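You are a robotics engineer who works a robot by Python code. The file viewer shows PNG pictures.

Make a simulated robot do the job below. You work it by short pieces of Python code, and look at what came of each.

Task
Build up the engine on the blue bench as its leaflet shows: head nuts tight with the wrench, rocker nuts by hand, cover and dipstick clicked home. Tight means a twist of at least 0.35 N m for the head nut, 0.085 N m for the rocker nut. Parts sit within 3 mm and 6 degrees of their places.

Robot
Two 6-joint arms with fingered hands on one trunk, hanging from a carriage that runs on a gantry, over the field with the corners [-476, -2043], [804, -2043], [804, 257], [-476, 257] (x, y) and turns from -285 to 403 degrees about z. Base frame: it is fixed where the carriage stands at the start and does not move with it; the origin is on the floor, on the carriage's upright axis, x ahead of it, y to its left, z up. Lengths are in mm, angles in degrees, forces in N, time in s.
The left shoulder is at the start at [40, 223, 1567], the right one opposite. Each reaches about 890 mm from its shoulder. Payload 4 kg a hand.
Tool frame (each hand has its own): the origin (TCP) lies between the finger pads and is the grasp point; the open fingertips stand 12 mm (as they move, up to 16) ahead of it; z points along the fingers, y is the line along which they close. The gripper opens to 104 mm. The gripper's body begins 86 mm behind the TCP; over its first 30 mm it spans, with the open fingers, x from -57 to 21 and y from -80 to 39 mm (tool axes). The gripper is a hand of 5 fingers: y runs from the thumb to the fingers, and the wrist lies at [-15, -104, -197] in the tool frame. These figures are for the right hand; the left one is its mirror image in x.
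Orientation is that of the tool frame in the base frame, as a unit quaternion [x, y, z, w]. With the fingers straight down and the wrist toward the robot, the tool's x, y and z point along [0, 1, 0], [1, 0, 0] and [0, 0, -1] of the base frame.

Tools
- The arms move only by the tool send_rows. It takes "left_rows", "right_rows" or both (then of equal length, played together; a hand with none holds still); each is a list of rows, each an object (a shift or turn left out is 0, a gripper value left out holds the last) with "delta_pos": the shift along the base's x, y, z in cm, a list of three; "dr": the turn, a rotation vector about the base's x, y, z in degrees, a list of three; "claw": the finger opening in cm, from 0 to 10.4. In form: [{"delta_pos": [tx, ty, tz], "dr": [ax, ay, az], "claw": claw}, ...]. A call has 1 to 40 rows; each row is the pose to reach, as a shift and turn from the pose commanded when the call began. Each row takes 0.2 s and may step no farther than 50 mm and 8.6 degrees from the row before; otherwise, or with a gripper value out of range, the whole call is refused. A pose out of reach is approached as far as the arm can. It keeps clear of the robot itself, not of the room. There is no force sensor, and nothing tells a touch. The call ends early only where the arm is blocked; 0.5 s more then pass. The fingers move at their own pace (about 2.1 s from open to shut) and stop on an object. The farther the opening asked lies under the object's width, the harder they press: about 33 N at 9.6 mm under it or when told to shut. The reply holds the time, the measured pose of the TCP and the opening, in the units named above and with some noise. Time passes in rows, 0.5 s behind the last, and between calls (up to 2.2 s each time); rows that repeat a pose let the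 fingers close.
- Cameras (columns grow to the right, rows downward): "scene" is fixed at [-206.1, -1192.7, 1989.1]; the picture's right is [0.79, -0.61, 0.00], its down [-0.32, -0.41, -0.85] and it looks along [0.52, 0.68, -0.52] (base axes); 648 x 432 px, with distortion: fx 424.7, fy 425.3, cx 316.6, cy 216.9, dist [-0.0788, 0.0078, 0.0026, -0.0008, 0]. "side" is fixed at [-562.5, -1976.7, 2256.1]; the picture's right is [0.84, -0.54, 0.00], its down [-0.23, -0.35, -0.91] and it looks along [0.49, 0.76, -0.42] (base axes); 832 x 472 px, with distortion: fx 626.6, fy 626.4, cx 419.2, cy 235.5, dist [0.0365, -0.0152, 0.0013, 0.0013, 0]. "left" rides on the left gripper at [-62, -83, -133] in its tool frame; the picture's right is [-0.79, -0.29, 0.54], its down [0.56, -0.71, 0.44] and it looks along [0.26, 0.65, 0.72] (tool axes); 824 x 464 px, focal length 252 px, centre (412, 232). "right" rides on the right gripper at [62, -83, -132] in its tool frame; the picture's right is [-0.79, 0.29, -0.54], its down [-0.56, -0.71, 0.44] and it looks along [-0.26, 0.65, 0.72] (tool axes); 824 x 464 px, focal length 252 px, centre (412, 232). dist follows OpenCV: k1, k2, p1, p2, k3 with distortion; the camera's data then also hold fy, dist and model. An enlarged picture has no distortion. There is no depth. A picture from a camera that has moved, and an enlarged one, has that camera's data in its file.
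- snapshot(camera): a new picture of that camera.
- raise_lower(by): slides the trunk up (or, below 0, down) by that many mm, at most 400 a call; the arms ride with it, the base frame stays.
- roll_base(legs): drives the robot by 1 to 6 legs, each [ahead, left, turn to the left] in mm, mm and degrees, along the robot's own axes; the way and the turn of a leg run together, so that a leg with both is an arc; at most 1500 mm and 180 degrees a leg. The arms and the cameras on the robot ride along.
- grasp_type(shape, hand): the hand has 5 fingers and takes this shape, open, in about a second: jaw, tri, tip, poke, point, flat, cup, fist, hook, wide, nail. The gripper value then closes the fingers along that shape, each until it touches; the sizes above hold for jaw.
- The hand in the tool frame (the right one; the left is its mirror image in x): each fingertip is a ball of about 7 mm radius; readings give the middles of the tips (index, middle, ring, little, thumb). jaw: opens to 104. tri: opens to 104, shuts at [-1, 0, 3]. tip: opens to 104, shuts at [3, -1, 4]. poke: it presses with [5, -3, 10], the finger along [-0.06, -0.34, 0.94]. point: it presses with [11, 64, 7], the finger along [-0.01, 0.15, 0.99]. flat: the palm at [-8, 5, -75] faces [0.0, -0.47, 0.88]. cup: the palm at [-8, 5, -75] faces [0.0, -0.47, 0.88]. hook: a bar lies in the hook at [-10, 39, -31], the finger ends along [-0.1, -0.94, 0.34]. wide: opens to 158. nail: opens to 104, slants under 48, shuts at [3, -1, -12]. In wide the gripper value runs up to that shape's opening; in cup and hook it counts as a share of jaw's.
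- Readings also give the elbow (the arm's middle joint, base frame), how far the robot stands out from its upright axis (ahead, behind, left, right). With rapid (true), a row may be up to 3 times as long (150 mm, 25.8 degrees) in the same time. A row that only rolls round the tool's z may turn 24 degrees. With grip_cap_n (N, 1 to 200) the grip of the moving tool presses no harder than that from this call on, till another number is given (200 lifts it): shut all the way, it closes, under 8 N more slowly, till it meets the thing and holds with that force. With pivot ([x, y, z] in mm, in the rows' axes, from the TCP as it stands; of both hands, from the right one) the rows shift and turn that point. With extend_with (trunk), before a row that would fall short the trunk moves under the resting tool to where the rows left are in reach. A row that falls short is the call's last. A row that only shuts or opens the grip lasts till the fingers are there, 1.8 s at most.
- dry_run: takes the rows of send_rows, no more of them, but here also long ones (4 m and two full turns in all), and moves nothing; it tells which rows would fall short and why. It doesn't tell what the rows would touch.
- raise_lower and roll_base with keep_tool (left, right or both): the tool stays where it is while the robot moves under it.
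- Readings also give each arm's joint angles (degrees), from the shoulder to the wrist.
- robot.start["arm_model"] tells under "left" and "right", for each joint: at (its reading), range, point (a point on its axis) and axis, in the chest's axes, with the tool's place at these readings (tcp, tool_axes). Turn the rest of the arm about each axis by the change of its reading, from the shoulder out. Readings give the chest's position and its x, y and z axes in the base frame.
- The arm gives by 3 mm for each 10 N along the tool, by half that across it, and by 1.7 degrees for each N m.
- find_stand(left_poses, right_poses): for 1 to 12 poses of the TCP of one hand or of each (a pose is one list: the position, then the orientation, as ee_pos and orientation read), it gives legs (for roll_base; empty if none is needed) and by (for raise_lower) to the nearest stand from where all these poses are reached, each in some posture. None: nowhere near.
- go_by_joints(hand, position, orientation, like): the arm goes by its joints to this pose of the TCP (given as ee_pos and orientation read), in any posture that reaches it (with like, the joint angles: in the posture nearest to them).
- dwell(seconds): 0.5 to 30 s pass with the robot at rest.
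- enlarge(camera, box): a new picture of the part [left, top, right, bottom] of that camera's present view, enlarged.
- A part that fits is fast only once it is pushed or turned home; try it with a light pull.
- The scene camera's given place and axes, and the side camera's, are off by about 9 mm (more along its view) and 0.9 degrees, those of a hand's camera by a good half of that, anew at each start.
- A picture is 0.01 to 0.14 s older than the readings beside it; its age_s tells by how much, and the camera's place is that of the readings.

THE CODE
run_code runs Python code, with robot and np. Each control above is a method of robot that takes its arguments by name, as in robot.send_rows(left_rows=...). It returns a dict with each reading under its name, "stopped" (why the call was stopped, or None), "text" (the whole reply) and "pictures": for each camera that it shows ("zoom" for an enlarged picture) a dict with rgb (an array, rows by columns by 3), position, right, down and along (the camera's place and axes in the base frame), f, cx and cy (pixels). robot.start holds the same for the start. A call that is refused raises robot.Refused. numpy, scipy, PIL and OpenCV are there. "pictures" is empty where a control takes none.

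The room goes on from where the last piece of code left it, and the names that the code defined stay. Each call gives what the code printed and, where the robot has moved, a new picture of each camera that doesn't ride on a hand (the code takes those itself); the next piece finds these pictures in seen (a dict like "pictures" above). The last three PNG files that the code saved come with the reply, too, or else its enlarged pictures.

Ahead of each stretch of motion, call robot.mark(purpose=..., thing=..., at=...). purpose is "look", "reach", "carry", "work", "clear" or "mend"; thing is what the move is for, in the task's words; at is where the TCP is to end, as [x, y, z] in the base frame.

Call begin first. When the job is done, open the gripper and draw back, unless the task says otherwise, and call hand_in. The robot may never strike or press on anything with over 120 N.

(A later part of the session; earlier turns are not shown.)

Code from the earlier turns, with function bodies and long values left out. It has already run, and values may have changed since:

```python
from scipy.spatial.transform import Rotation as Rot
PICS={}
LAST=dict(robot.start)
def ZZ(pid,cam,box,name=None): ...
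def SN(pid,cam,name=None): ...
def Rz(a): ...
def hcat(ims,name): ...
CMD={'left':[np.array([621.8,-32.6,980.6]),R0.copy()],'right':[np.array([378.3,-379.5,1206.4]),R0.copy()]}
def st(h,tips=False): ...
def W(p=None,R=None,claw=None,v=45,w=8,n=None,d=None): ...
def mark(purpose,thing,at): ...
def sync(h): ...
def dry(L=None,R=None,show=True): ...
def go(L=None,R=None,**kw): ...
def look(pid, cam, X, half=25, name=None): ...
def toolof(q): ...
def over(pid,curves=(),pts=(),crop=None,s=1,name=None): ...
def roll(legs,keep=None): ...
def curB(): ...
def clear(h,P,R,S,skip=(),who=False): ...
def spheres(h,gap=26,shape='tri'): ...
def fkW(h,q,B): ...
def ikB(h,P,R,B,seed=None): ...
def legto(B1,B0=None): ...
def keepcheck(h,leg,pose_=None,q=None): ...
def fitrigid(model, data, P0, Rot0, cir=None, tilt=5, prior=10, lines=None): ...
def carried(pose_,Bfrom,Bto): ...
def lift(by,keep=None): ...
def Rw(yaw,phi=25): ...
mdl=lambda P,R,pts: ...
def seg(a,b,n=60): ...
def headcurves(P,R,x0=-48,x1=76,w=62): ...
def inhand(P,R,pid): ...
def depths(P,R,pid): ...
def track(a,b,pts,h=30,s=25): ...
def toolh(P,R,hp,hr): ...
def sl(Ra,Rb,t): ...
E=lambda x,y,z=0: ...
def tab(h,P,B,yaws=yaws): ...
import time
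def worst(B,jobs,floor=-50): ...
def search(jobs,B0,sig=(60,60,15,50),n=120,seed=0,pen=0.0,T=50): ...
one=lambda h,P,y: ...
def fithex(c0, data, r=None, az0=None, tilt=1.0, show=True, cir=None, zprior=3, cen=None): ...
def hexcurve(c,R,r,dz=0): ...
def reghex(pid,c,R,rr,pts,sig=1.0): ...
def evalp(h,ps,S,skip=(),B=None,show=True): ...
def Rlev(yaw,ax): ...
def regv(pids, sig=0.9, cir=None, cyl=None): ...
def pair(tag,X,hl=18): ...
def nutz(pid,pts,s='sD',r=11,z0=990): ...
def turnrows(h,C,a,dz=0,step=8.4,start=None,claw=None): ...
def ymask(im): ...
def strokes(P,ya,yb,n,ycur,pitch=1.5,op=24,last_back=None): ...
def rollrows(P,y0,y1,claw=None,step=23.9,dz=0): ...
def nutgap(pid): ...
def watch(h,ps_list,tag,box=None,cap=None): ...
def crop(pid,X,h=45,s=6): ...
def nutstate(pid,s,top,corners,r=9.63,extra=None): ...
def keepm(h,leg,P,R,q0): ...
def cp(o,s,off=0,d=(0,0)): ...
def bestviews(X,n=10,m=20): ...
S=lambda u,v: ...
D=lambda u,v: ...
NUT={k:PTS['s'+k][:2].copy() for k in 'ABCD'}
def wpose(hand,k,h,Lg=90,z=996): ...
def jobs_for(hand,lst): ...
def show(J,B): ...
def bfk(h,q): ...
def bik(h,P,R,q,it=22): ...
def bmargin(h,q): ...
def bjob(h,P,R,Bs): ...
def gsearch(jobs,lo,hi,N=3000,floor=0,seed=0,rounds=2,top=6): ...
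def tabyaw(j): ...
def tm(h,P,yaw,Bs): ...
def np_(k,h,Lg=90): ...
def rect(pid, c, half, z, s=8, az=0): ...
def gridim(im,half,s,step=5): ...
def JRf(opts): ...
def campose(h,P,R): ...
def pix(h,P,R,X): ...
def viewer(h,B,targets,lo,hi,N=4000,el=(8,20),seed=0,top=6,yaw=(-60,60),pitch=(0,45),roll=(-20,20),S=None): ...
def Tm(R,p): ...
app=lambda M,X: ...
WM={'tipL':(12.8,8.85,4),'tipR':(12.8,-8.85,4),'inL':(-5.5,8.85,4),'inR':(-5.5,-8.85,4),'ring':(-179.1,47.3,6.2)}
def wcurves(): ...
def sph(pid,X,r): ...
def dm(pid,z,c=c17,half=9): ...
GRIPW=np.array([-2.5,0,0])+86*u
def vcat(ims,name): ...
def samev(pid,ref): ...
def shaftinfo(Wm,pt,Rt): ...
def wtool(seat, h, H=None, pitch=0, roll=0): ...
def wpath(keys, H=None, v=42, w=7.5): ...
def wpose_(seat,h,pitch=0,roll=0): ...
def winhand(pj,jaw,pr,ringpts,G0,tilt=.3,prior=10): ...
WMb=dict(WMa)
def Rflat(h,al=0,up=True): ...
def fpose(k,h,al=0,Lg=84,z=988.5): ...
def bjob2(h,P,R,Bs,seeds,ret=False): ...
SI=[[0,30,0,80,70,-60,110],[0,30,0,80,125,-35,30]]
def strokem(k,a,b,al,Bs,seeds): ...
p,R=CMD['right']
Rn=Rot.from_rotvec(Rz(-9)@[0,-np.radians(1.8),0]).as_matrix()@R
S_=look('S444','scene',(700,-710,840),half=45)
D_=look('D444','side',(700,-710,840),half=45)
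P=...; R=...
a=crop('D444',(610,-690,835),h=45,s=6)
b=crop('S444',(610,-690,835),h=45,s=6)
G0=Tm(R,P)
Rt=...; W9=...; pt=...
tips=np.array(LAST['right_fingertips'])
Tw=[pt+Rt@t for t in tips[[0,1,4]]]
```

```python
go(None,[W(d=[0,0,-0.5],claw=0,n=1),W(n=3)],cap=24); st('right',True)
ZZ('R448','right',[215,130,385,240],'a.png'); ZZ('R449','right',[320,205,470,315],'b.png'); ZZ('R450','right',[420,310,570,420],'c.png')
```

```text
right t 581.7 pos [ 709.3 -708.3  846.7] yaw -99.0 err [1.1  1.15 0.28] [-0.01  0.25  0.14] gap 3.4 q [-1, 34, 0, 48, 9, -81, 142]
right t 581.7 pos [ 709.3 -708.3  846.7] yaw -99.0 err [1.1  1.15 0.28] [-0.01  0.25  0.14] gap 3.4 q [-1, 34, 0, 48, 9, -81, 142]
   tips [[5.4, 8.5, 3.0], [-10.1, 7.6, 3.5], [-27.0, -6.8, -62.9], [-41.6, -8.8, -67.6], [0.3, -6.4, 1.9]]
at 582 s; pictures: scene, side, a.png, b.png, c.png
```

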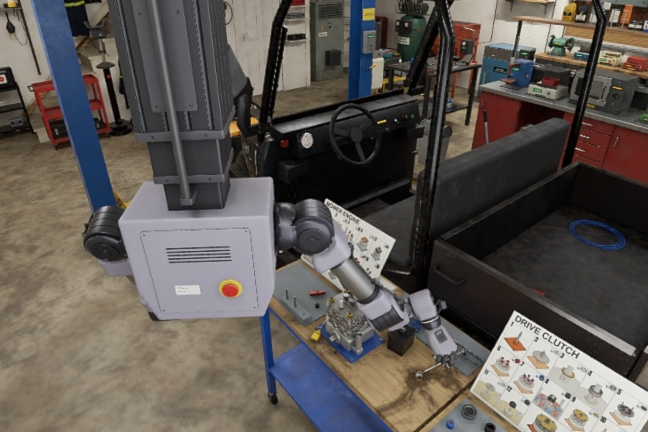

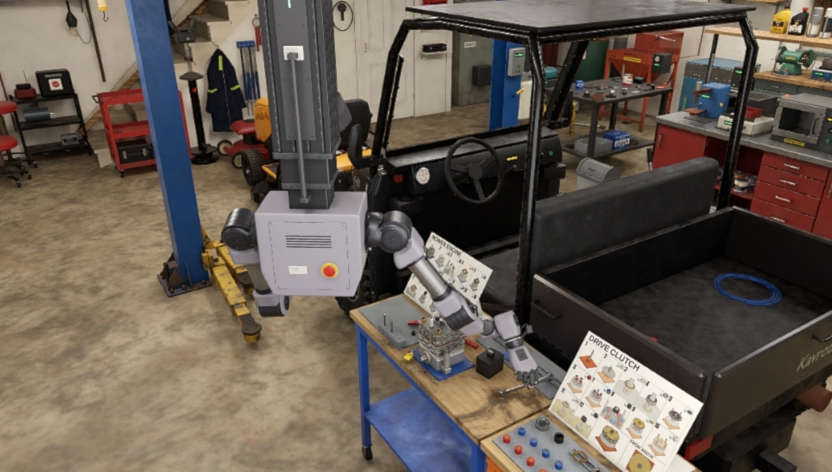

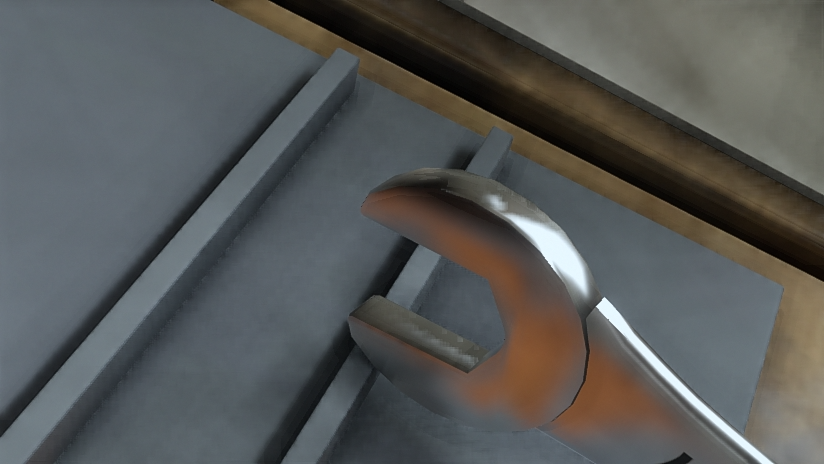

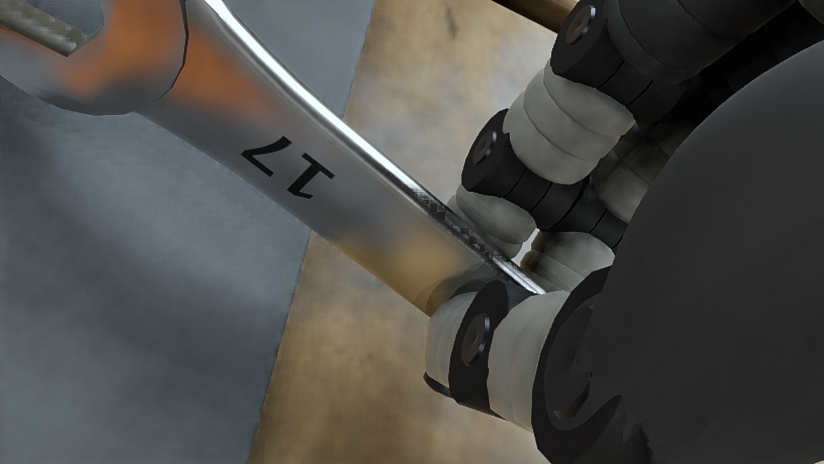

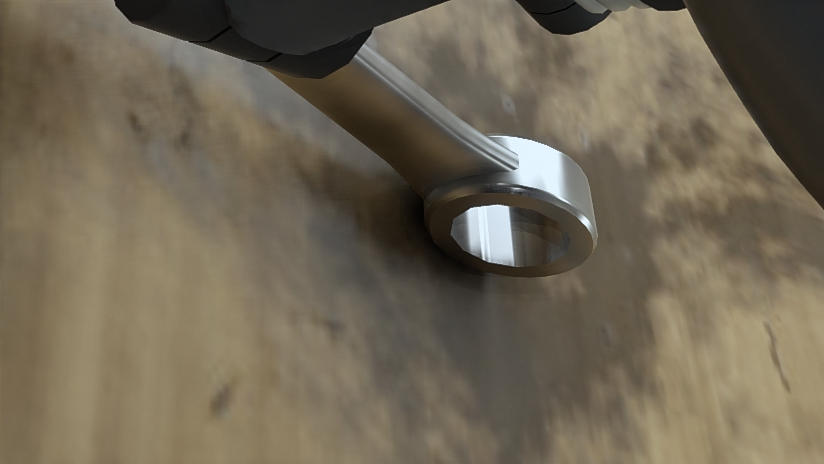

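```python
G0=wpose_([788,-720,853],172,pitch=5.5,roll=-85)
W10,pt,Rt=winhand('R448',dict(tipR=(363,211),inR=(490,282),inL=(468,373),tipL=(350,316)),'R450',[(451,231),(455,217),(472,207),(499,205),(529,210),(555,222),(569,238),(565,254),(547,264),(517,267),(486,260),(463,247)],G0,tilt=20)
tips=np.array(LAST['right_fingertips']); Tw=[pt+Rt@t for t in tips[[0,1,4]]]
HW=np.linalg.inv(Tm(Rt,pt))@W10; print(HW[:3,:3]@Rz(-15),HW[:3,3])
over('R449',[app(W10,c) for c in wcurves()]+[(sph('R449',X,7),(255,0,0)) for X in Tw],name='a.png'); over('R448',[app(W10,c) for c in wcurves()],name='b.png')
```

```text
origin [ 784.12 -727.63  852.03] yaw -11.10 up [12.1  55.43] res [-0.3  2.4 -0.2 -2.1  0.3  1.   0.2 -1.5 -0.5  0.5  1.1  0.3 -0.1 -0.4 -0.2  0.2  0.6  0.8 -0.  -0.9]
az -13.2 roll -79.8 pitch 6.3 grip in tool [-8.54 -0.05  2.39]
tips in shaft frame [array([14.6, -0.5, -7.5]), array([-1. , -0.4, -7.8]), array([8.3, 1. , 7. ])]
[[ 1.    0.04  0.07]
 [ 0.08 -0.19 -0.98]
 [-0.02  0.98 -0.19]] [79.56  7.39  1.06]
at 582 s; pictures: a.png, b.png
```

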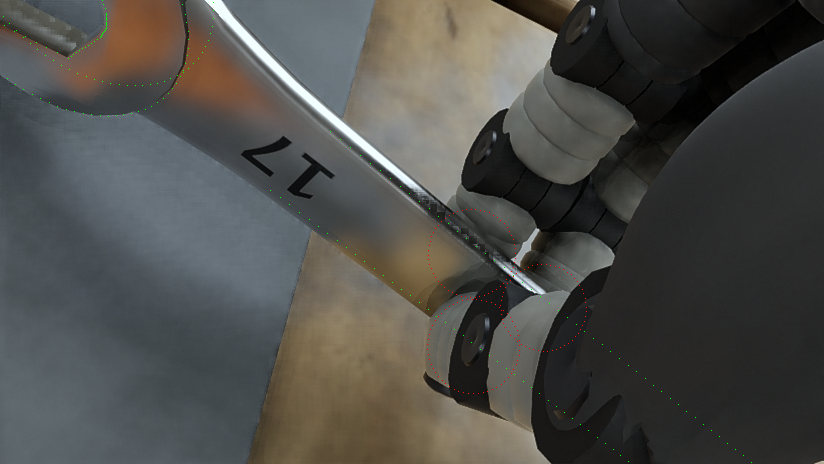

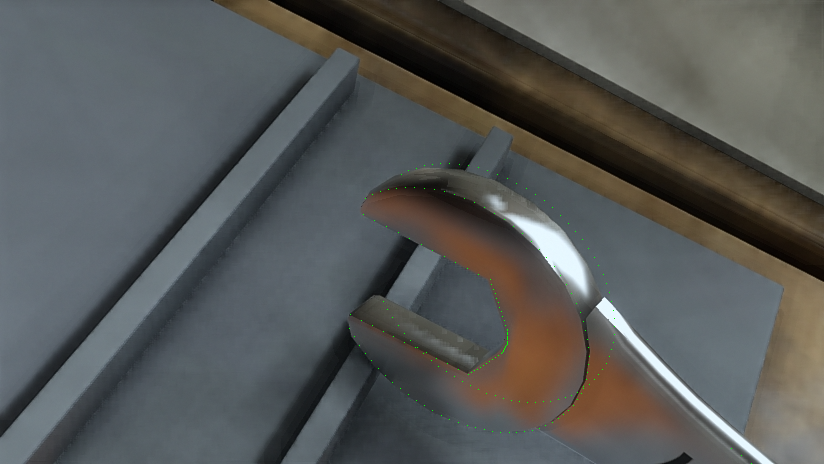

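```python
ZW=988.0
def fpose(k,h,al=0): return wtool([*NUT[k],ZW],h)
S3=spheres('right',3)
for k,hs in [('C',(-5,-65,-100,-125,-145,-155)),('D',(-41,-101,-161,-190,-220,-235)),('A',(187,160,127,100,67,40)),('B',(150,138,110,78,50,25))]:
    print(k,[(h,clear('right',*fpose(k,h),S3,skip=('s'+k,'n'+k),who=True)) for h in hs])
OPT3={'A':[(188,128),(128,70)],'B':[(139,70),(79,25)],'C':[(-64,-135),(-124,-155)],'D':[(-100,-160),(-160,-220)]}
rng=np.random.default_rng(3); N=40000
lo=np.array([-250,-1150,-80,1440.]);hi=np.array([420,250,150,1625.]); BS2=lo+(hi-lo)*rng.random((N,4))
sh=BS2[:,:2]+np.einsum('nij,j->ni',Rot.from_euler('z',BS2[:,2:3],degrees=True).as_matrix()[:,:2,:2],[40,-223]); dv=np.array([500,-400])-sh
rel=(np.degrees(np.arctan2(dv[:,1],dv[:,0]))-BS2[:,2]+180)%360-180
BS2=BS2[(np.linalg.norm(dv,axis=1)<780)&(rel>-85)&(rel<35)][:8000]; print(len(BS2))
SO=[[0,30,0,60,-30,-80,-70]]
M3={}; t0=time.time()
for br,seeds in (('in',SI),('out',SO)):
    for k,l in OPT3.items():
        for a,b in l:
            m,Q=strokem(k,a,b,0,BS2,seeds); m=np.where((Q[:,6]>0)==(br=='in'),m,-99); M3[br,k,a]=m; i=m.argmax(); print(br,k,a,(m>5).sum(),BS2[i].round(0),m[i].round(1),Q[i].round(0))
    for cb in ('AB','CD','AD','BC','BD','ABD','BCD','ACD','ABCD'):
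        m=np.min([np.max([M3[br,k,a] for a,b in OPT3[k]],0) for k in cb],0); i=m.argmax()
        if m[i]>0: print('  >>',br,cb,(m>0).sum(),BS2[i].round(0),m[i].round(1),[max(OPT3[k],key=lambda ab:M3[br,k,ab[0]][i]) for k in cb])
for cb in ('ABD','BCD','ACD','ABC','ABCD'):
    m=np.min([np.max([M3[br,k,a] for a,b in OPT3[k] for br in('in','out')],0) for k in cb],0); i=m.argmax()
    if m[i]>0: print('  mixed',cb,(m>0).sum(),BS2[i].round(0),m[i].round(1),[max([(br,ab) for ab in OPT3[k] for br in('in','out')],key=lambda x:M3[x[0],k,x[1][0]][i]) for k in cb])
print(time.time()-t0)
```

```text
C [(-5, (np.float64(19.8), 'engine')), (-65, (np.float64(28.2), 'engine')), (-100, (np.float64(46.5), 'engine')), (-125, (np.float64(34.7), 'engine')), (-145, (np.float64(17.3), 'engine')), (-155, (np.float64(6.5), 'engine'))]
D [(-41, (np.float64(-22.4), 'engine')), (-101, (np.float64(45.0), 'tube')), (-161, (np.float64(40.8), 'engine')), (-190, (np.float64(46.0), 'engine')), (-220, (np.float64(30.5), 'engine')), (-235, (np.float64(16.8), 'engine'))]
A [(187, (np.float64(25.3), 'engine')), (160, (np.float64(43.3), 'engine')), (127, (np.float64(39.5), 'engine')), (100, (np.float64(42.0), 'engine')), (67, (np.float64(41.1), 'engine')), (40, (np.float64(21.4), 'engine'))]
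B [(150, (np.float64(-18.5), 'engine')), (138, (np.float64(-13.3), 'engine')), (110, (np.float64(8.6), 'engine')), (78, (np.float64(45.5), 'engine')), (50, (np.float64(30.9), 'engine')), (25, (np.float64(20.2), 'engine'))]
8000
in A 188 381 [ 182.  -13.   -3. 1603.] 26.0 [-34.  17.   0. 102.  55. -37. 112.]
in A 128 58 [ 404.  239.  -41. 1612.] 23.4 [-14.  10.   0.  86.  35. -34. 139.]
in B 139 16 [ 375.  239.  -39. 1508.] 14.9 [ -9.   3.   0. 101.  16. -51. 153.]
in B 79 2 [ 375. -693.  146. 1617.] 11.9 [-25.  37.   0.  69.  58. -90.   6.]
in C -64 297 [ 352. -944.  108. 1586.] 21.9 [-26.  14.   0.  99.  39. -36. 135.]
in C -124 1170 [  55. -840.   70. 1569.] 31.2 [ -1.  18.   0.  82.  55. -54. 113.]
in D -100 578 [  68. -810.   77. 1608.] 25.3 [-17.  12.   0.  90.  44. -39. 125.]
in D -160 417 [ -96. -301.   23. 1554.] 24.8 [-14.  13.   0.  96.  35. -45. 140.]
  >> in AB 42 [ 370.  193.  -32. 1607.] 12.7 [(128, 70), (139, 70)]
  >> in CD 876 [  68. -810.   77. 1608.] 25.3 [(-124, -155), (-100, -160)]
  >> in AD 262 [ 279.  -62.   -8. 1603.] 17.0 [(188, 128), (-160, -220)]
  >> in ACD 34 [ 234. -109.   12. 1601.] 8.2 [(188, 128), (-124, -155), (-160, -220)]
out A 188 278 [ 364. -988.  146. 1566.] 30.8 [ 12.  20.   0.  48. -23. -74. -74.]
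out A 128 492 [-129. -561.   80. 1513.] 29.0 [ 16.  17.   0.  56. -26. -79. -83.]
out B 139 443 [ -41. -568.   85. 1522.] 29.2 [ 11.  19.   0.  60. -23. -82. -79.]
out B 79 530 [ -34.  -94.   51. 1579.] 30.8 [  9.  24.   0.  46. -16. -73. -69.]
out C -64 0 [ 342.  106.   10. 1465.] 0.6 [  13.   55.    0.   16.   61. -104.  -12.]
out C -124 0 [ 381. -913.  148. 1617.] 2.6 [-50.  15.   0.  80. -91. -21. -51.]
out D -100 0 [ 353.  -92.  -31. 1541.] -0.1 [  27.   -3.    0.   43.  -14. -111.  -23.]
out D -160 156 [  354. -1095.   141.  1499.] 27.5 [  5.  19.   0.  73. -24. -80. -90.]
  >> out AB 532 [ -90. -545.   80. 1534.] 23.9 [(128, 70), (139, 70)]
  >> out CD 6 [ 381. -913.  148. 1617.] 2.6 [(-124, -155), (-160, -220)]
  >> out AD 182 [  377. -1032.   145.  1511.] 22.1 [(188, 128), (-160, -220)]
  >> out BC 1 [ 414. -808.  148. 1605.] 1.7 [(139, 70), (-124, -155)]
  >> out BD 35 [ 219. -889.  118. 1459.] 9.8 [(139, 70), (-160, -220)]
  >> out ABD 35 [ 219. -889.  118. 1459.] 9.8 [(188, 128), (139, 70), (-160, -220)]
  >> out ACD 5 [ 381. -913.  148. 1617.] 2.6 [(188, 128), (-124, -155), (-160, -220)]
  mixed ABD 124 [ -17. -510.   71. 1592.] 9.8 [('out', (128, 70)), ('out', (139, 70)), ('in', (-100, -160))]
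  mixed BCD 108 [ -17. -510.   71. 1592.] 13.0 [('out', (139, 70)), ('in', (-124, -155)), ('in', (-100, -160))]
  mixed ACD 100 [ -17. -510.   71. 1592.] 9.8 [('out', (128, 70)), ('in', (-124, -155)), ('in', (-100, -160))]
  mixed ABC 68 [ -18. -604.   82. 1573.] 11.1 [('out', (128, 70)), ('out', (139, 70)), ('in', (-124, -155))]
  mixed ABCD 45 [ -17. -510.   71. 1592.] 9.8 [('out', (128, 70)), ('out', (139, 70)), ('in', (-124, -155)), ('in', (-100, -160))]
21.128971338272095
at 582 s; pictures: none, as the robot has not moved
```

```python
for cb in ([('in','C',-64),('in','D',-100)],[('out','A',128),('out','B',79)],[('in','C',-64),('in','D',-100),('out','A',128)],[('in','D',-100),('out','A',128),('out','B',79)],[('in','C',-64),('in','D',-100),('out','A',128),('out','B',79)]):
    m=np.min([M3[c] for c in cb],0); print(cb)
    for i in np.argsort(-m)[:8]: print('   ',BS2[i].round(0),m[i].round(1))
```

```text
[('in', 'C', -64), ('in', 'D', -100)]
    [ 182. -608.   62. 1620.] 14.1
    [ 145. -754.   89. 1583.] 13.7
    [ 243. -116.   24. 1601.] 13.0
    [ 253. -135.   32. 1623.] 12.8
    [ 176. -793.   90. 1589.] 12.3
    [ 162. -723.   88. 1569.] 12.2
    [ 184. -192.   30. 1597.] 11.5
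    [ 219. -101.   27. 1581.] 11.3
[('out', 'A', 128), ('out', 'B', 79)]
    [ -56. -371.   67. 1501.] 18.7
    [ -49. -369.   68. 1507.] 18.2
    [ -97. -334.   60. 1473.] 18.0
    [ -56. -417.   79. 1529.] 16.6
    [ -49. -399.   76. 1529.] 16.3
    [ -56. -418.   68. 1476.] 16.2
    [  32. -562.   98. 1548.] 15.9
    [-106. -440.   75. 1447.] 15.6
[('in', 'C', -64), ('in', 'D', -100), ('out', 'A', 128)]
    [ 160. -720.   97. 1590.] 3.0
    [ 117. -670.   93. 1580.] 2.9
    [ 105. -638.   86. 1594.] 2.4
    [ 183. -720.  104. 1569.] 1.6
    [ 127. -292.   64. 1617.] 0.1
    [  84. -461.   74. 1585.] -0.0
    [ 140. -288.   55. 1604.] -0.1
    [ 224. -226.   44. 1595.] -0.4
[('in', 'D', -100), ('out', 'A', 128), ('out', 'B', 79)]
    [  38. -297.   57. 1600.] 4.9
    [  33. -419.   71. 1597.] 4.7
    [  87. -239.   57. 1604.] 4.7
    [  18. -297.   51. 1569.] 4.3
    [  69. -194.   54. 1585.] 4.0
    [  30. -271.   58. 1574.] 4.0
    [  41. -223.   54. 1566.] 3.5
    [  47. -289.   66. 1593.] 3.1
[('in', 'C', -64), ('in', 'D', -100), ('out', 'A', 128), ('out', 'B', 79)]
    [ 127. -292.   64. 1617.] 0.1
    [  84. -461.   74. 1585.] -0.0
    [ 140. -288.   55. 1604.] -0.1
    [ 123. -599.   94. 1544.] -0.5
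    [ 114. -603.   88. 1558.] -0.9
    [ 178. -818.   93. 1486.] -0.9
    [ 161. -451.   90. 1612.] -1.3
    [ 119. -420.   72. 1620.] -1.4
at 582 s; pictures: none, as the robot has not moved
```

```python
rng=np.random.default_rng(4); Bc=np.array([170,-620,66,1605.])+rng.normal(size=(2500,4))*[45,90,12,18]; Bc[:,3]=np.minimum(Bc[:,3],1620)
mC,_=strokem('C',-62,-135,0,Bc,SI); mD,_=strokem('D',-98,-165,0,Bc,SI); m=np.minimum(mC,mD)
pl_=CMD['right'][0]+[0,0,140]
mK=bjob('right',pl_,CMD['right'][1],Bc)
for i in np.argsort(-m)[:12]: print(Bc[i].round(0),mC[i].round(1),mD[i].round(1),mK[i].round(1))
print()
for i in np.argsort(-np.minimum(m,mK+6))[:6]: print(Bc[i].round(0),mC[i].round(1),mD[i].round(1),mK[i].round(1))
print(curB(),LAST['text'][-420:])
```

```text
[ 154. -654.   78. 1613.] 15.0 16.1 -99.0
[ 145. -683.   82. 1602.] 14.8 15.3 -99.0
[ 141. -694.   84. 1598.] 14.6 14.4 -99.0
[ 144. -502.   60. 1620.] 14.3 15.5 8.1
[ 145. -610.   75. 1620.] 14.2 14.7 -99.0
[ 132. -576.   71. 1611.] 13.8 15.9 -2.4
[ 158. -629.   77. 1616.] 13.6 15.3 -99.0
[ 161. -613.   74. 1620.] 13.6 16.3 -99.0
[ 164. -613.   76. 1620.] 13.5 14.8 -99.0
[ 171. -622.   70. 1620.] 13.4 13.7 -2.7
[ 157. -555.   62. 1620.] 13.4 19.1 6.3
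[ 166. -631.   79. 1619.] 14.2 13.2 -99.0

[ 144. -502.   60. 1620.] 14.3 15.5 8.1
[ 148. -489.   59. 1620.] 12.7 14.6 8.7
[ 157. -555.   62. 1620.] 13.4 19.1 6.3
[ 155. -510.   59. 1620.] 12.3 16.3 8.4
[ 152. -478.   54. 1616.] 12.0 16.5 14.4
[ 185. -558.   56. 1620.] 12.0 13.8 11.0
[np.float64(55.4), np.float64(-467.5), np.float64(55.30557120888405), np.float64(1489.5)]  1.9]]
right_joint angles: [-1.2, 33.7, 0.0, 48.4, 8.6, -81.3, 142.3]
right_elbow: [432.6, -652.4, 1202.8]
right joints allow a turn about the tool's z of: [20.0, -100.0]
trunk travel left (down, up): [-662.0, 138.0]
robot x, y, heading: [52.7, -469.1, 55.4]
stands out: [559.0, 94.0, 283.0, 703.0]
chest position: [55.4, -467.5, 1489.5]
chest axes: [[0.5692, 0.8222, 0.0], [-0.8222, 0.5692, 0.0001], [0.0001, 0.0, 1.0]]
at 582 s; pictures: none, as the robot has not moved
```

```python
CMD['right']=[pt.copy(),Rt.copy()]
mark('carry','wrench',fpose('C',-65)[0])
go(None,[W(d=[0,0,18],v=7)]); st('right',True)
ZZ('R451','right',[215,130,385,240],'a.png'); ZZ('R452','right',[420,310,570,420],'b.png')
print(track(PICS['R450']['rgb'],PICS['R452']['rgb'],[(510,230),(510,160)],h=25,s=30),track(PICS['R448']['rgb'],PICS['R451']['rgb'],[(468,365),(600,305),(375,305)],h=18,s=30))
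```

```text
right t 582.8 pos [ 707.8 -708.3  865.4] yaw -99.1 err [0.99 0.02 1.28] [ 0.08 -0.12 -0.15] gap 3.4 q [-5, 36, 0, 56, 12, -86, 144]
right t 582.8 pos [ 707.8 -708.3  865.4] yaw -99.1 err [0.99 0.02 1.28] [ 0.08 -0.12 -0.15] gap 3.4 q [-5, 36, 0, 56, 12, -86, 144]
   tips [[5.4, 8.5, 3.0], [-10.1, 7.6, 3.5], [-27.5, -5.1, -64.9], [-43.8, -8.1, -70.4], [0.3, -6.4, 1.9]]
[(-3, 1, 1.0), (-3, 1, 0.98)] [(4, -1, 0.73), (2, -1, 0.98), (16, 5, 0.78)]
at 583 s; pictures: scene, side, a.png, b.png
```

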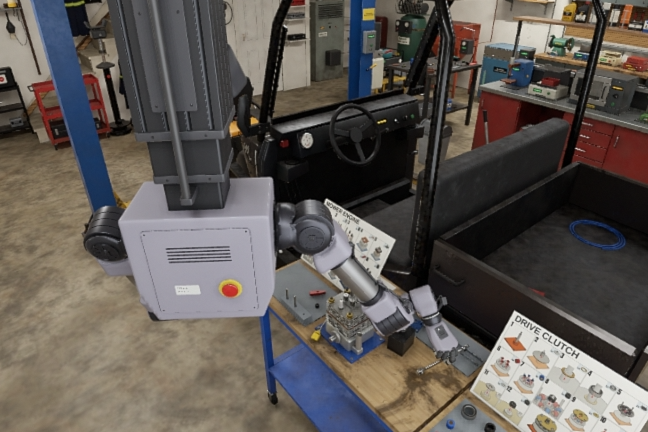

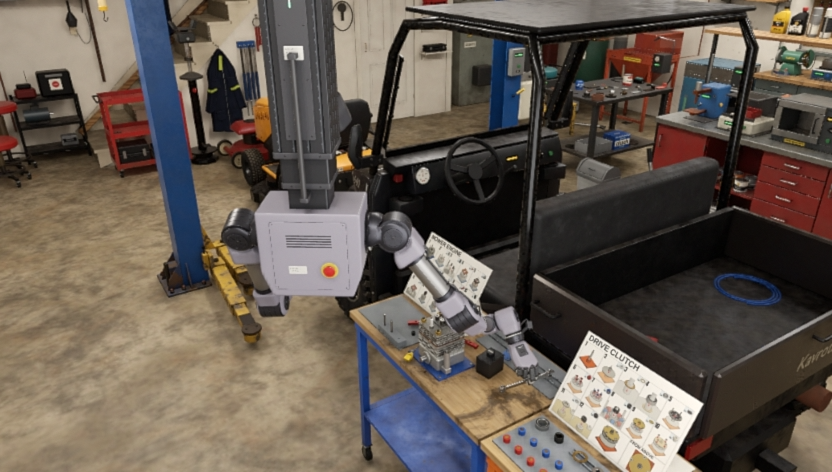

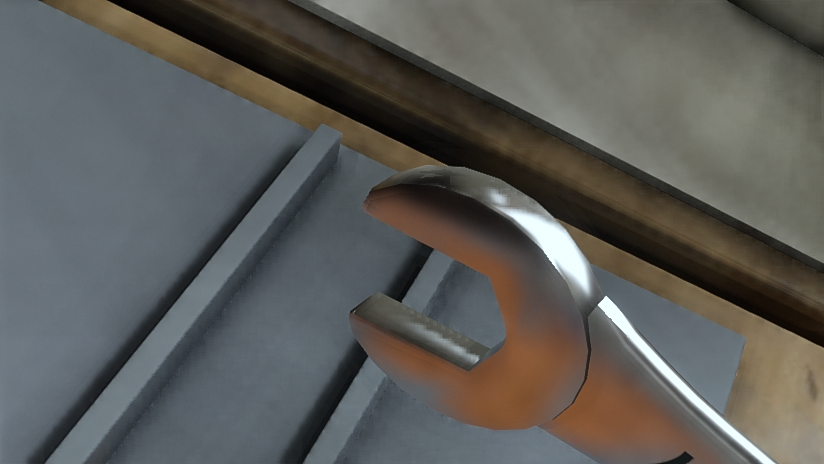

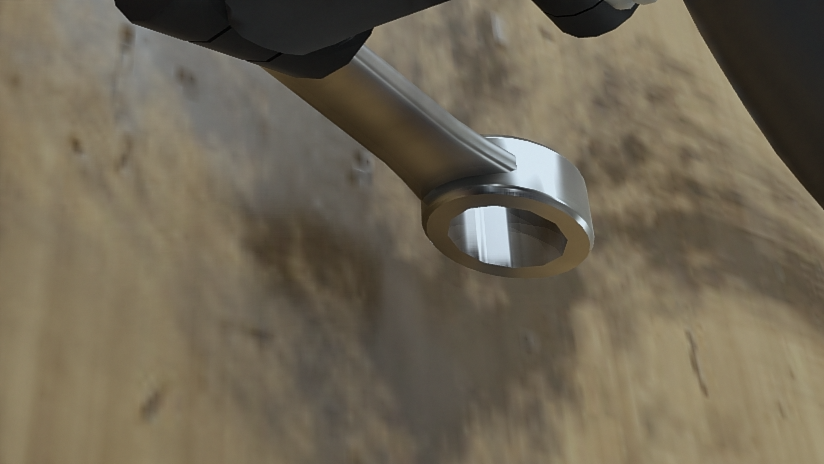

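```python
S1=[146,-502,59,1619]
def wsph():
    u=np.array([np.cos(np.radians(165)),np.sin(np.radians(165)),0])
    return np.array([[-2.5,0,0,19.5]]+[[*(np.array([-2.5,0,0])+s*u),9] for s in range(25,170,12)]+[[-179,47.3,0,15.5]])
def wclear(ps,skip=()):
    Sw=wsph(); Sw[:,:3]=app(HW,Sw[:,:3]); return [clear('right',p,R,Sw,skip,who=True) for p,R,_ in ps]
def seatback(k,h,back,dz=0): return np.r_[NUT[k]-back*np.array([np.cos(np.radians(h+195)),np.sin(np.radians(h+195))]),ZW+dz]
sv=[x.copy() for x in CMD['right']]; CMD['right'][0]=CMD['right'][0]+[0,0,130]
ps=wpath([wpose_([700,-600,1012],228,pitch=3,roll=-42),wpose_(seatback('C',-65.4,55,14),-78,roll=-6),wpose_(seatback('C',-65.4,30,4),-65.4)],v=38,w=7.8)
q0=ikB('right',*CMD['right'],S1); print(q0); ql=LAST['right_joint angles']; LAST['right_joint angles']=q0[1]
evalp('right',ps,S3,B=S1); LAST['right_joint angles']=ql; print(wclear(ps))
CMD['right']=sv; print(legto(S1))
```

```text
(np.float64(9.0), array([-24.,  34.,   0.,  81.,  15., -94., 159.]))
[ 700. -707.  997.] -92 m 12 step 6 (np.float64(112.8), 'leaflet2') [-29.  36.   0.  87.  17. -90. 156.]
[ 693. -705. 1000.] -86 m 15 step 5 (np.float64(115.0), 'leaflet2') [-34.  38.   0.  91.  19. -85. 153.]
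[ 686. -701. 1002.] -80 m 19 step 6 (np.float64(118.0), 'leaflet2') [-39.  40.   0.  95.  21. -79. 149.]
[ 679. -697. 1004.] -74 m 19 step 6 (np.float64(121.8), 'leaflet2') [-43.  42.   0.  97.  23. -73. 146.]
[ 673. -692. 1006.] -67 m 16 step 7 (np.float64(126.5), 'leaflet2') [-46.  45.   0.  99.  24. -66. 142.]
[ 668. -687. 1008.] -61 m 12 step 7 (np.float64(129.8), 'cover') [-50.  47.   0. 100.  26. -60. 137.]
[ 662. -681. 1010.] -54 m 10 step 7 (np.float64(127.0), 'cover') [-52.  49.   0. 101.  29. -53. 132.]
[ 657. -674. 1011.] -47 m 8 step 7 (np.float64(123.3), 'cover') [-54.  51.   0. 101.  32. -47. 125.]
[ 653. -668. 1011.] -40 m 7 step 8 (np.float64(117.8), 'cover') [-55.  52.   0. 100.  37. -41. 117.]
[ 649. -661. 1012.] -32 m 7 step 11 (np.float64(112.5), 'cover') [-55.  54.   0.  99.  44. -37. 106.]
[ 646. -654. 1011.] -27 m 11 step 14 (np.float64(106.1), 'cover') [-51.  55.   0.  97.  55. -41.  92.]
[ 642. -644. 1011.] -22 m 12 step 13 (np.float64(99.4), 'cover') [-46.  54.   0.  95.  63. -47.  79.]
[ 639. -633. 1010.] -17 m 13 step 11 (np.float64(92.9), 'cover') [-40.  53.   0.  91.  68. -54.  67.]
[ 636. -621. 1009.] -11 m 15 step 10 (np.float64(85.5), 'cover') [-33.  50.   0.  87.  70. -63.  58.]
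[ 633. -608. 1008.] -4 m 17 step 9 (np.float64(78.8), 'cover') [-26.  47.   0.  82.  69. -73.  49.]
[ 631. -595. 1007.] 3 m 20 step 9 (np.float64(74.4), 'cover') [-18.  43.   0.  76.  67. -81.  40.]
[ 629. -582. 1006.] 13 m 22 step 9 (np.float64(69.4), 'cover') [-10.  39.   0.  69.  63. -89.  32.]
[ 627. -569. 1004.] 25 m 16 step 9 (np.float64(64.0), 'cover') [ -2.  35.   0.  60.  57. -95.  22.]
[ 627. -555. 1000.] 35 m 12 step 11 (np.float64(57.6), 'cover') [  7.  30.   0.  49.  48. -99.  13.]
[ 628. -541.  994.] 48 m 10 step 23 (np.float64(48.5), 'cover') [ 22.  25.   0.  25.  35. -95.   0.]
min margin 7.0 max step 23 min clear 48.5
[(np.float64(86.0), 'leaflet2'), (np.float64(97.7), 'leaflet2'), (np.float64(110.7), 'leaflet2'), (np.float64(125.0), 'leaflet2'), (np.float64(120.5), 'cover'), (np.float64(110.0), 'cover'), (np.float64(101.2), 'cover'), (np.float64(94.6), 'cover'), (np.float64(90.3), 'cover'), (np.float64(88.1), 'cover'), (np.float64(82.3), 'cover'), (np.float64(78.9), 'cover'), (np.float64(76.8), 'cover'), (np.float64(75.3), 'cover'), (np.float64(59.2), 'engine'), (np.float64(42.9), 'engine'), (np.float64(28.7), 'engine'), (np.float64(18.1), 'engine'), (np.float64(7.4), 'engine'), (np.float64(-4.6), 'engine')]
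[20.215107177439208, -94.92814522838624, 3.6944287911159535]
at 583 s; pictures: none, as the robot has not moved
```

```python
def seqm(poses_,Bs,seeds):
    m,Q=bjob2('right',*poses_[0],Bs,seeds,True)
    for P,R in poses_[1:]:
        ix=np.where(m>0)[0]
        if not len(ix): break
        Rt=Rot.from_euler('z',Bs[ix,2:3],degrees=True).as_matrix().transpose(0,2,1)
        q,e=bik('right',(Rt@(P-Bs[ix][:,[0,1,3]])[...,None])[...,0],Rt@R,Q[ix],14); m[ix]=np.minimum(m[ix],np.where(e<.5,bmargin('right',q),-99)); Q[ix]=q
    return m,Q
def nutseq(k,a,b): return [wtool(seatback(k,a,28,4),a)]+[fpose(k,h) for h in np.linspace(a,b,5)]+[wtool(seatback(k,b,0,14),b)]
rng=np.random.default_rng(5); Bc=np.array([165,-540,62,1605.])+rng.normal(size=(3000,4))*[35,70,9,18]; Bc[:,3]=np.minimum(Bc[:,3],1620)
mC,_=seqm(nutseq('C',-65,-133)[::-1],Bc,SI); mD,_=seqm(nutseq('D',-101,-160),Bc,SI); m=np.minimum(mC,mD)
mK=bjob('right',CMD['right'][0]+[0,0,125],CMD['right'][1],Bc)
for i in np.argsort(-np.minimum(m,mK+6))[:8]: print(Bc[i].round(0),mC[i].round(1),mD[i].round(1),mK[i].round(1))
print()
for i in np.argsort(-m)[:5]: print(Bc[i].round(0),mC[i].round(1),mD[i].round(1),mK[i].round(1))
```

```text
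[ 165. -571.   62. 1620.] 13.1 20.0 7.3
[ 164. -574.   62. 1618.] 12.7 20.0 6.9
[ 174. -587.   61. 1620.] 12.5 16.7 8.2
[ 164. -550.   59. 1620.] 12.5 19.1 9.2
[ 147. -535.   62. 1617.] 12.5 16.3 7.0
[ 167. -557.   60. 1620.] 12.4 19.6 9.0
[ 172. -573.   60. 1620.] 12.3 18.4 8.4
[ 167. -588.   61. 1616.] 12.2 18.0 7.9

[ 165. -642.   80. 1620.] 15.3 15.8 -99.0
[ 160. -611.   77. 1620.] 14.6 14.6 -99.0
[ 162. -631.   70. 1616.] 14.2 17.8 -1.1
[ 140. -564.   70. 1620.] 14.3 14.2 -1.7
[ 156. -612.   72. 1620.] 14.1 18.0 -4.0
at 583 s; pictures: none, as the robot has not moved
```

```python
S1=[165,-560,60.5,1619]
lift(129); 
leg=legto(S1); print(leg); keepcheck('right',leg)
roll([leg],keep='right'); sync('right'); sync('left')
ZZ('R453','right',[215,130,385,240],'a.png'); ZZ('R454','right',[420,310,570,420],'b.png')
print(track(PICS['R452']['rgb'],PICS['R454']['rgb'],[(510,230),(510,160)],h=25,s=30),track(PICS['R451']['rgb'],PICS['R453']['rgb'],[(468,365),(600,305),(375,305)],h=18,s=30))
look('L453','left',(545,-420,995),half=45,name='c.png')
```

```text
left t 585.0 pos [ 344.9  -58.9 1169.5] yaw -21.8 err [-0.1  0.1  1.8] [-0.15  0.26 -0.03] gap 22.3 q [16, -5, 0, 82, 72, -81, -77]
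right t 585.0 pos [ 708.  -707.2  994.4] yaw -99.0 err [1.19 1.12 2.58] [ 0.08 -0.11 -0.04] gap 3.8 q [-5, 36, 0, 56, 11, -85, 144]
[-19.474904419342, -141.39872120493766, 5.1944287911159535]
right [24, 22, 20, 18, 16, 15, 13, 12, 10, 9, 8] [ -20.   28.    0.   83.   10. -100.  160.]
left t 588.6 pos [ 416.5 -128.1 1169.8] yaw -16.7 err [-0.04 -0.85  1.5 ] [-0.17  0.16 -0.01] gap 22.3 q [16, -5, 0, 82, 72, -81, -77]
right t 588.6 pos [ 708.2 -708.9  994.4] yaw -99.1 err [ 1.39 -0.58  2.58] [ 0.06 -0.34 -0.15] gap 2.8 q [-20, 28, 0, 84, 10, -100, 161]
chest [ 165.1 -561.  1617.8] 60.46
[(-9, -12, 0.98), (-8, -11, 0.95)] [(7, 17, 0.51), (-3, 11, 0.96), (30, 27, 0.67)]
at 589 s; pictures: scene, side, a.png, b.png, c.png
```

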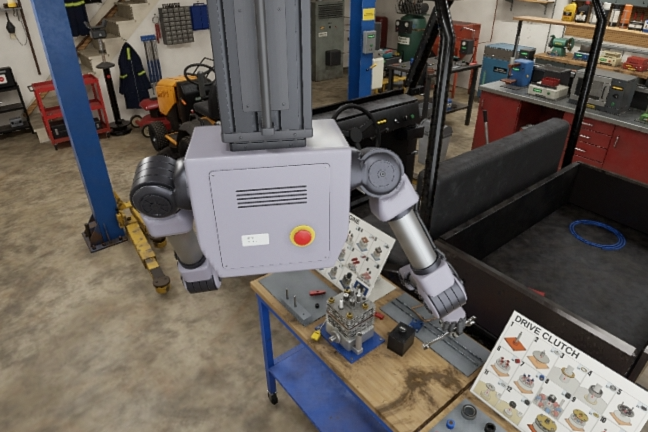

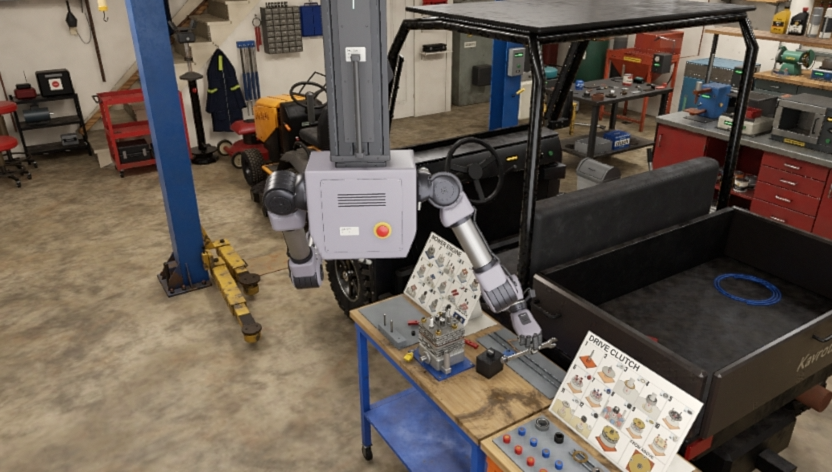

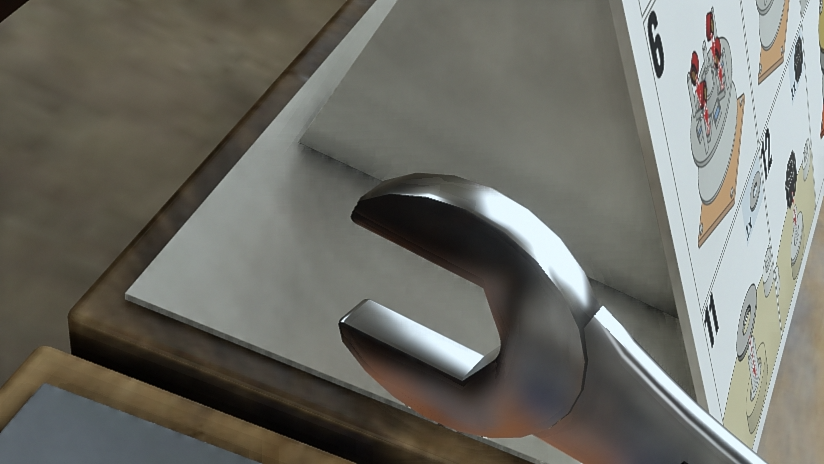

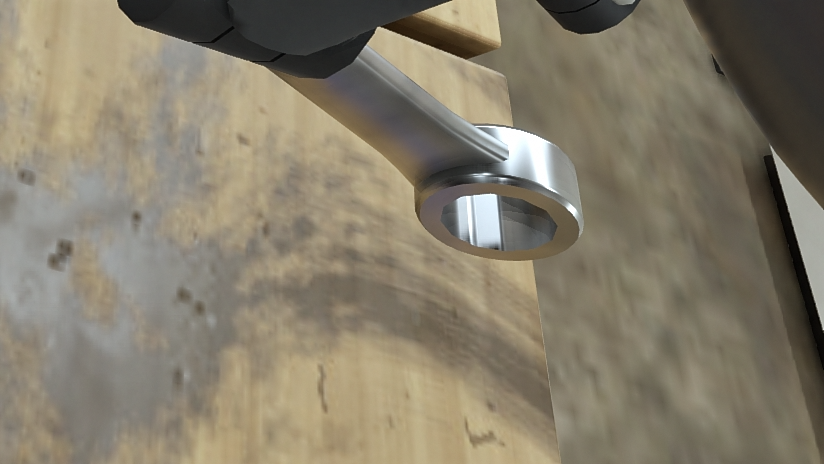

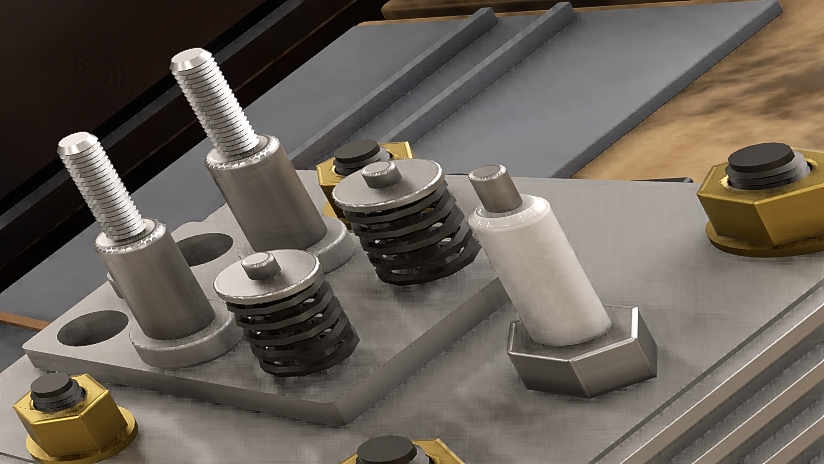

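```python
pt,Rt=toolof('R453'); G0=Tm(Rt,pt)@HW
Wc,pt,Rt=winhand('R453',dict(tipR=(351,219),inR=(484,286),inL=(463,379),tipL=(340,322)),'R454',[(u-12,v-11) for u,v in [(451,231),(455,217),(472,207),(499,205),(529,210),(555,222),(569,238),(565,254),(547,264),(517,267),(486,260),(463,247)]],G0,tilt=10)
HW=np.linalg.inv(Tm(Rt,pt))@Wc; print(HW[:3,:3]@Rz(-15),HW[:3,3])
ps=wpath([wpose_([692,-600,1015],226,pitch=3,roll=-42),wpose_(seatback('C',-65.4,52,17),-79,roll=-7),wpose_(seatback('C',-65.4,29,7),-65.4)],v=38,w=7.8)
o=evalp('right',ps,S3); dry(None,ps)
```

```text
origin [ 784.34 -727.95 1000.74] yaw -10.07 up [10.95 55.64] res [ 1.9  0.6 -0.6 -0.4 -1.6  0.7  0.2 -1.7  0.5  1.8  2.3  1.1  0.3 -0.3  0.2  1.2  1.6  1.5  0.4 -0.6]
az -12.2 roll -78.8 pitch 7.5 grip in tool [-8.32  0.05  3.5 ]
tips in shaft frame [array([15.2, -1.6, -6.4]), array([-1.2, -0.9, -7.4]), array([8.1, 0.4, 8.2])]
[[ 1.    0.05  0.05]
 [ 0.06 -0.19 -0.98]
 [-0.04  0.98 -0.19]] [79.88  5.8   0.92]
[ 698. -707.  998.] -93 m 11 step 6 (np.float64(113.9), 'leaflet2') [-25.  30.   0.  90.  12. -97. 157.]
[ 689. -704. 1001.] -87 m 14 step 5 (np.float64(118.2), 'leaflet2') [-30.  31.   0.  95.  13. -93. 154.]
[ 680. -700. 1004.] -80 m 18 step 5 (np.float64(123.1), 'leaflet2') [-34.  33.   0.  99.  15. -88. 150.]
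[ 672. -696. 1007.] -74 m 22 step 5 (np.float64(128.5), 'leaflet2') [-38.  35.   0. 102.  17. -83. 146.]
[ 664. -691. 1010.] -68 m 20 step 6 (np.float64(132.4), 'cover') [-42.  37.   0. 105.  19. -77. 142.]
[ 657. -685. 1012.] -62 m 17 step 6 (np.float64(129.8), 'cover') [-45.  39.   0. 106.  21. -71. 138.]
[ 651. -679. 1013.] -55 m 15 step 6 (np.float64(127.2), 'cover') [-47.  41.   0. 107.  24. -65. 133.]
[ 646. -672. 1015.] -48 m 13 step 6 (np.float64(122.9), 'cover') [-49.  44.   0. 107.  27. -59. 127.]
[ 642. -665. 1015.] -41 m 12 step 7 (np.float64(117.6), 'cover') [-50.  46.   0. 107.  31. -53. 120.]
[ 639. -658. 1015.] -34 m 12 step 9 (np.float64(112.2), 'cover') [-50.  47.   0. 106.  37. -50. 111.]
[ 637. -650. 1015.] -29 m 15 step 12 (np.float64(105.9), 'cover') [-47.  48.   0. 104.  46. -52. 100.]
[ 635. -639. 1014.] -24 m 16 step 12 (np.float64(99.4), 'cover') [-42.  48.   0. 101.  53. -57.  88.]
[ 632. -628. 1013.] -19 m 17 step 11 (np.float64(93.5), 'cover') [-36.  47.   0.  98.  58. -63.  77.]
[ 630. -615. 1012.] -13 m 18 step 10 (np.float64(86.3), 'cover') [-29.  44.   0.  93.  61. -70.  67.]
[ 629. -602. 1011.] -6 m 21 step 9 (np.float64(80.7), 'cover') [-23.  41.   0.  88.  62. -78.  58.]
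[ 627. -589. 1010.] 1 m 23 step 9 (np.float64(77.3), 'cover') [-15.  38.   0.  82.  60. -86.  49.]
[ 626. -576. 1009.] 10 m 19 step 9 (np.float64(72.5), 'cover') [ -8.  34.   0.  75.  58. -92.  40.]
[ 625. -564. 1007.] 22 m 13 step 9 (np.float64(67.5), 'cover') [ -1.  31.   0.  67.  54. -98.  31.]
[ 626. -552. 1003.] 31 m 9 step 11 (np.float64(60.8), 'cover') [   8.   26.    0.   56.   45. -102.   21.]
[ 628. -540.  997.] 42 m 11 step 19 (np.float64(52.0), 'cover') [  19.   22.    0.   37.   35. -100.   10.]
min margin 9.5 max step 19 min clear 52.0
dry(20): every row is in reach
at 589 s; pictures: scene, side
```

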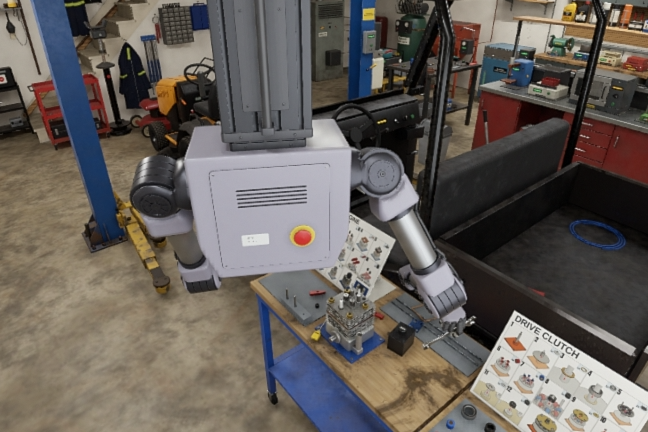

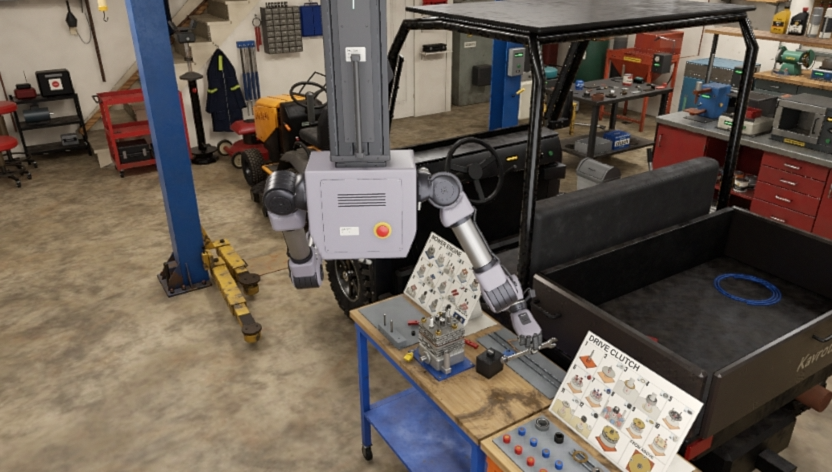

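```python
go(None,ps); st('right',True)
SN('R455','right','a.png'); ZZ('R456','right',[195,120,385,240],'b.png'); ZZ('R457','right',[420,310,570,420])
look('L456','left',(580,-460,995),half=30)
S_=look('S456','scene',(580,-470,990),half=45); D_=look('D456','side',(580,-470,990),half=45); vcat([hcat([S_['rgb'],D_['rgb']],'t.png'),hcat([PICS['L456']['rgb'],PICS['R457']['rgb']],'t.png')],'c.png')
```

```text
right t 593.1 pos [ 627.5 -540.   998. ] yaw 42.5 err [-0.68 -0.17  1.34] [ 0.01  0.06 -0.06] gap 3.3 q [19, 22, 0, 37, 35, -100, 10]
right t 593.1 pos [ 627.5 -540.   998. ] yaw 42.5 err [-0.68 -0.17  1.34] [ 0.01  0.06 -0.06] gap 3.3 q [19, 22, 0, 37, 35, -100, 10]
   tips [[6.4, 7.5, 2.6], [-9.7, 6.4, 3.2], [-27.0, -3.7, -66.4], [-43.5, -6.8, -69.5], [0.1, -5.9, 2.2]]
at 593 s; pictures: scene, side, b.png, t.png, c.png
```

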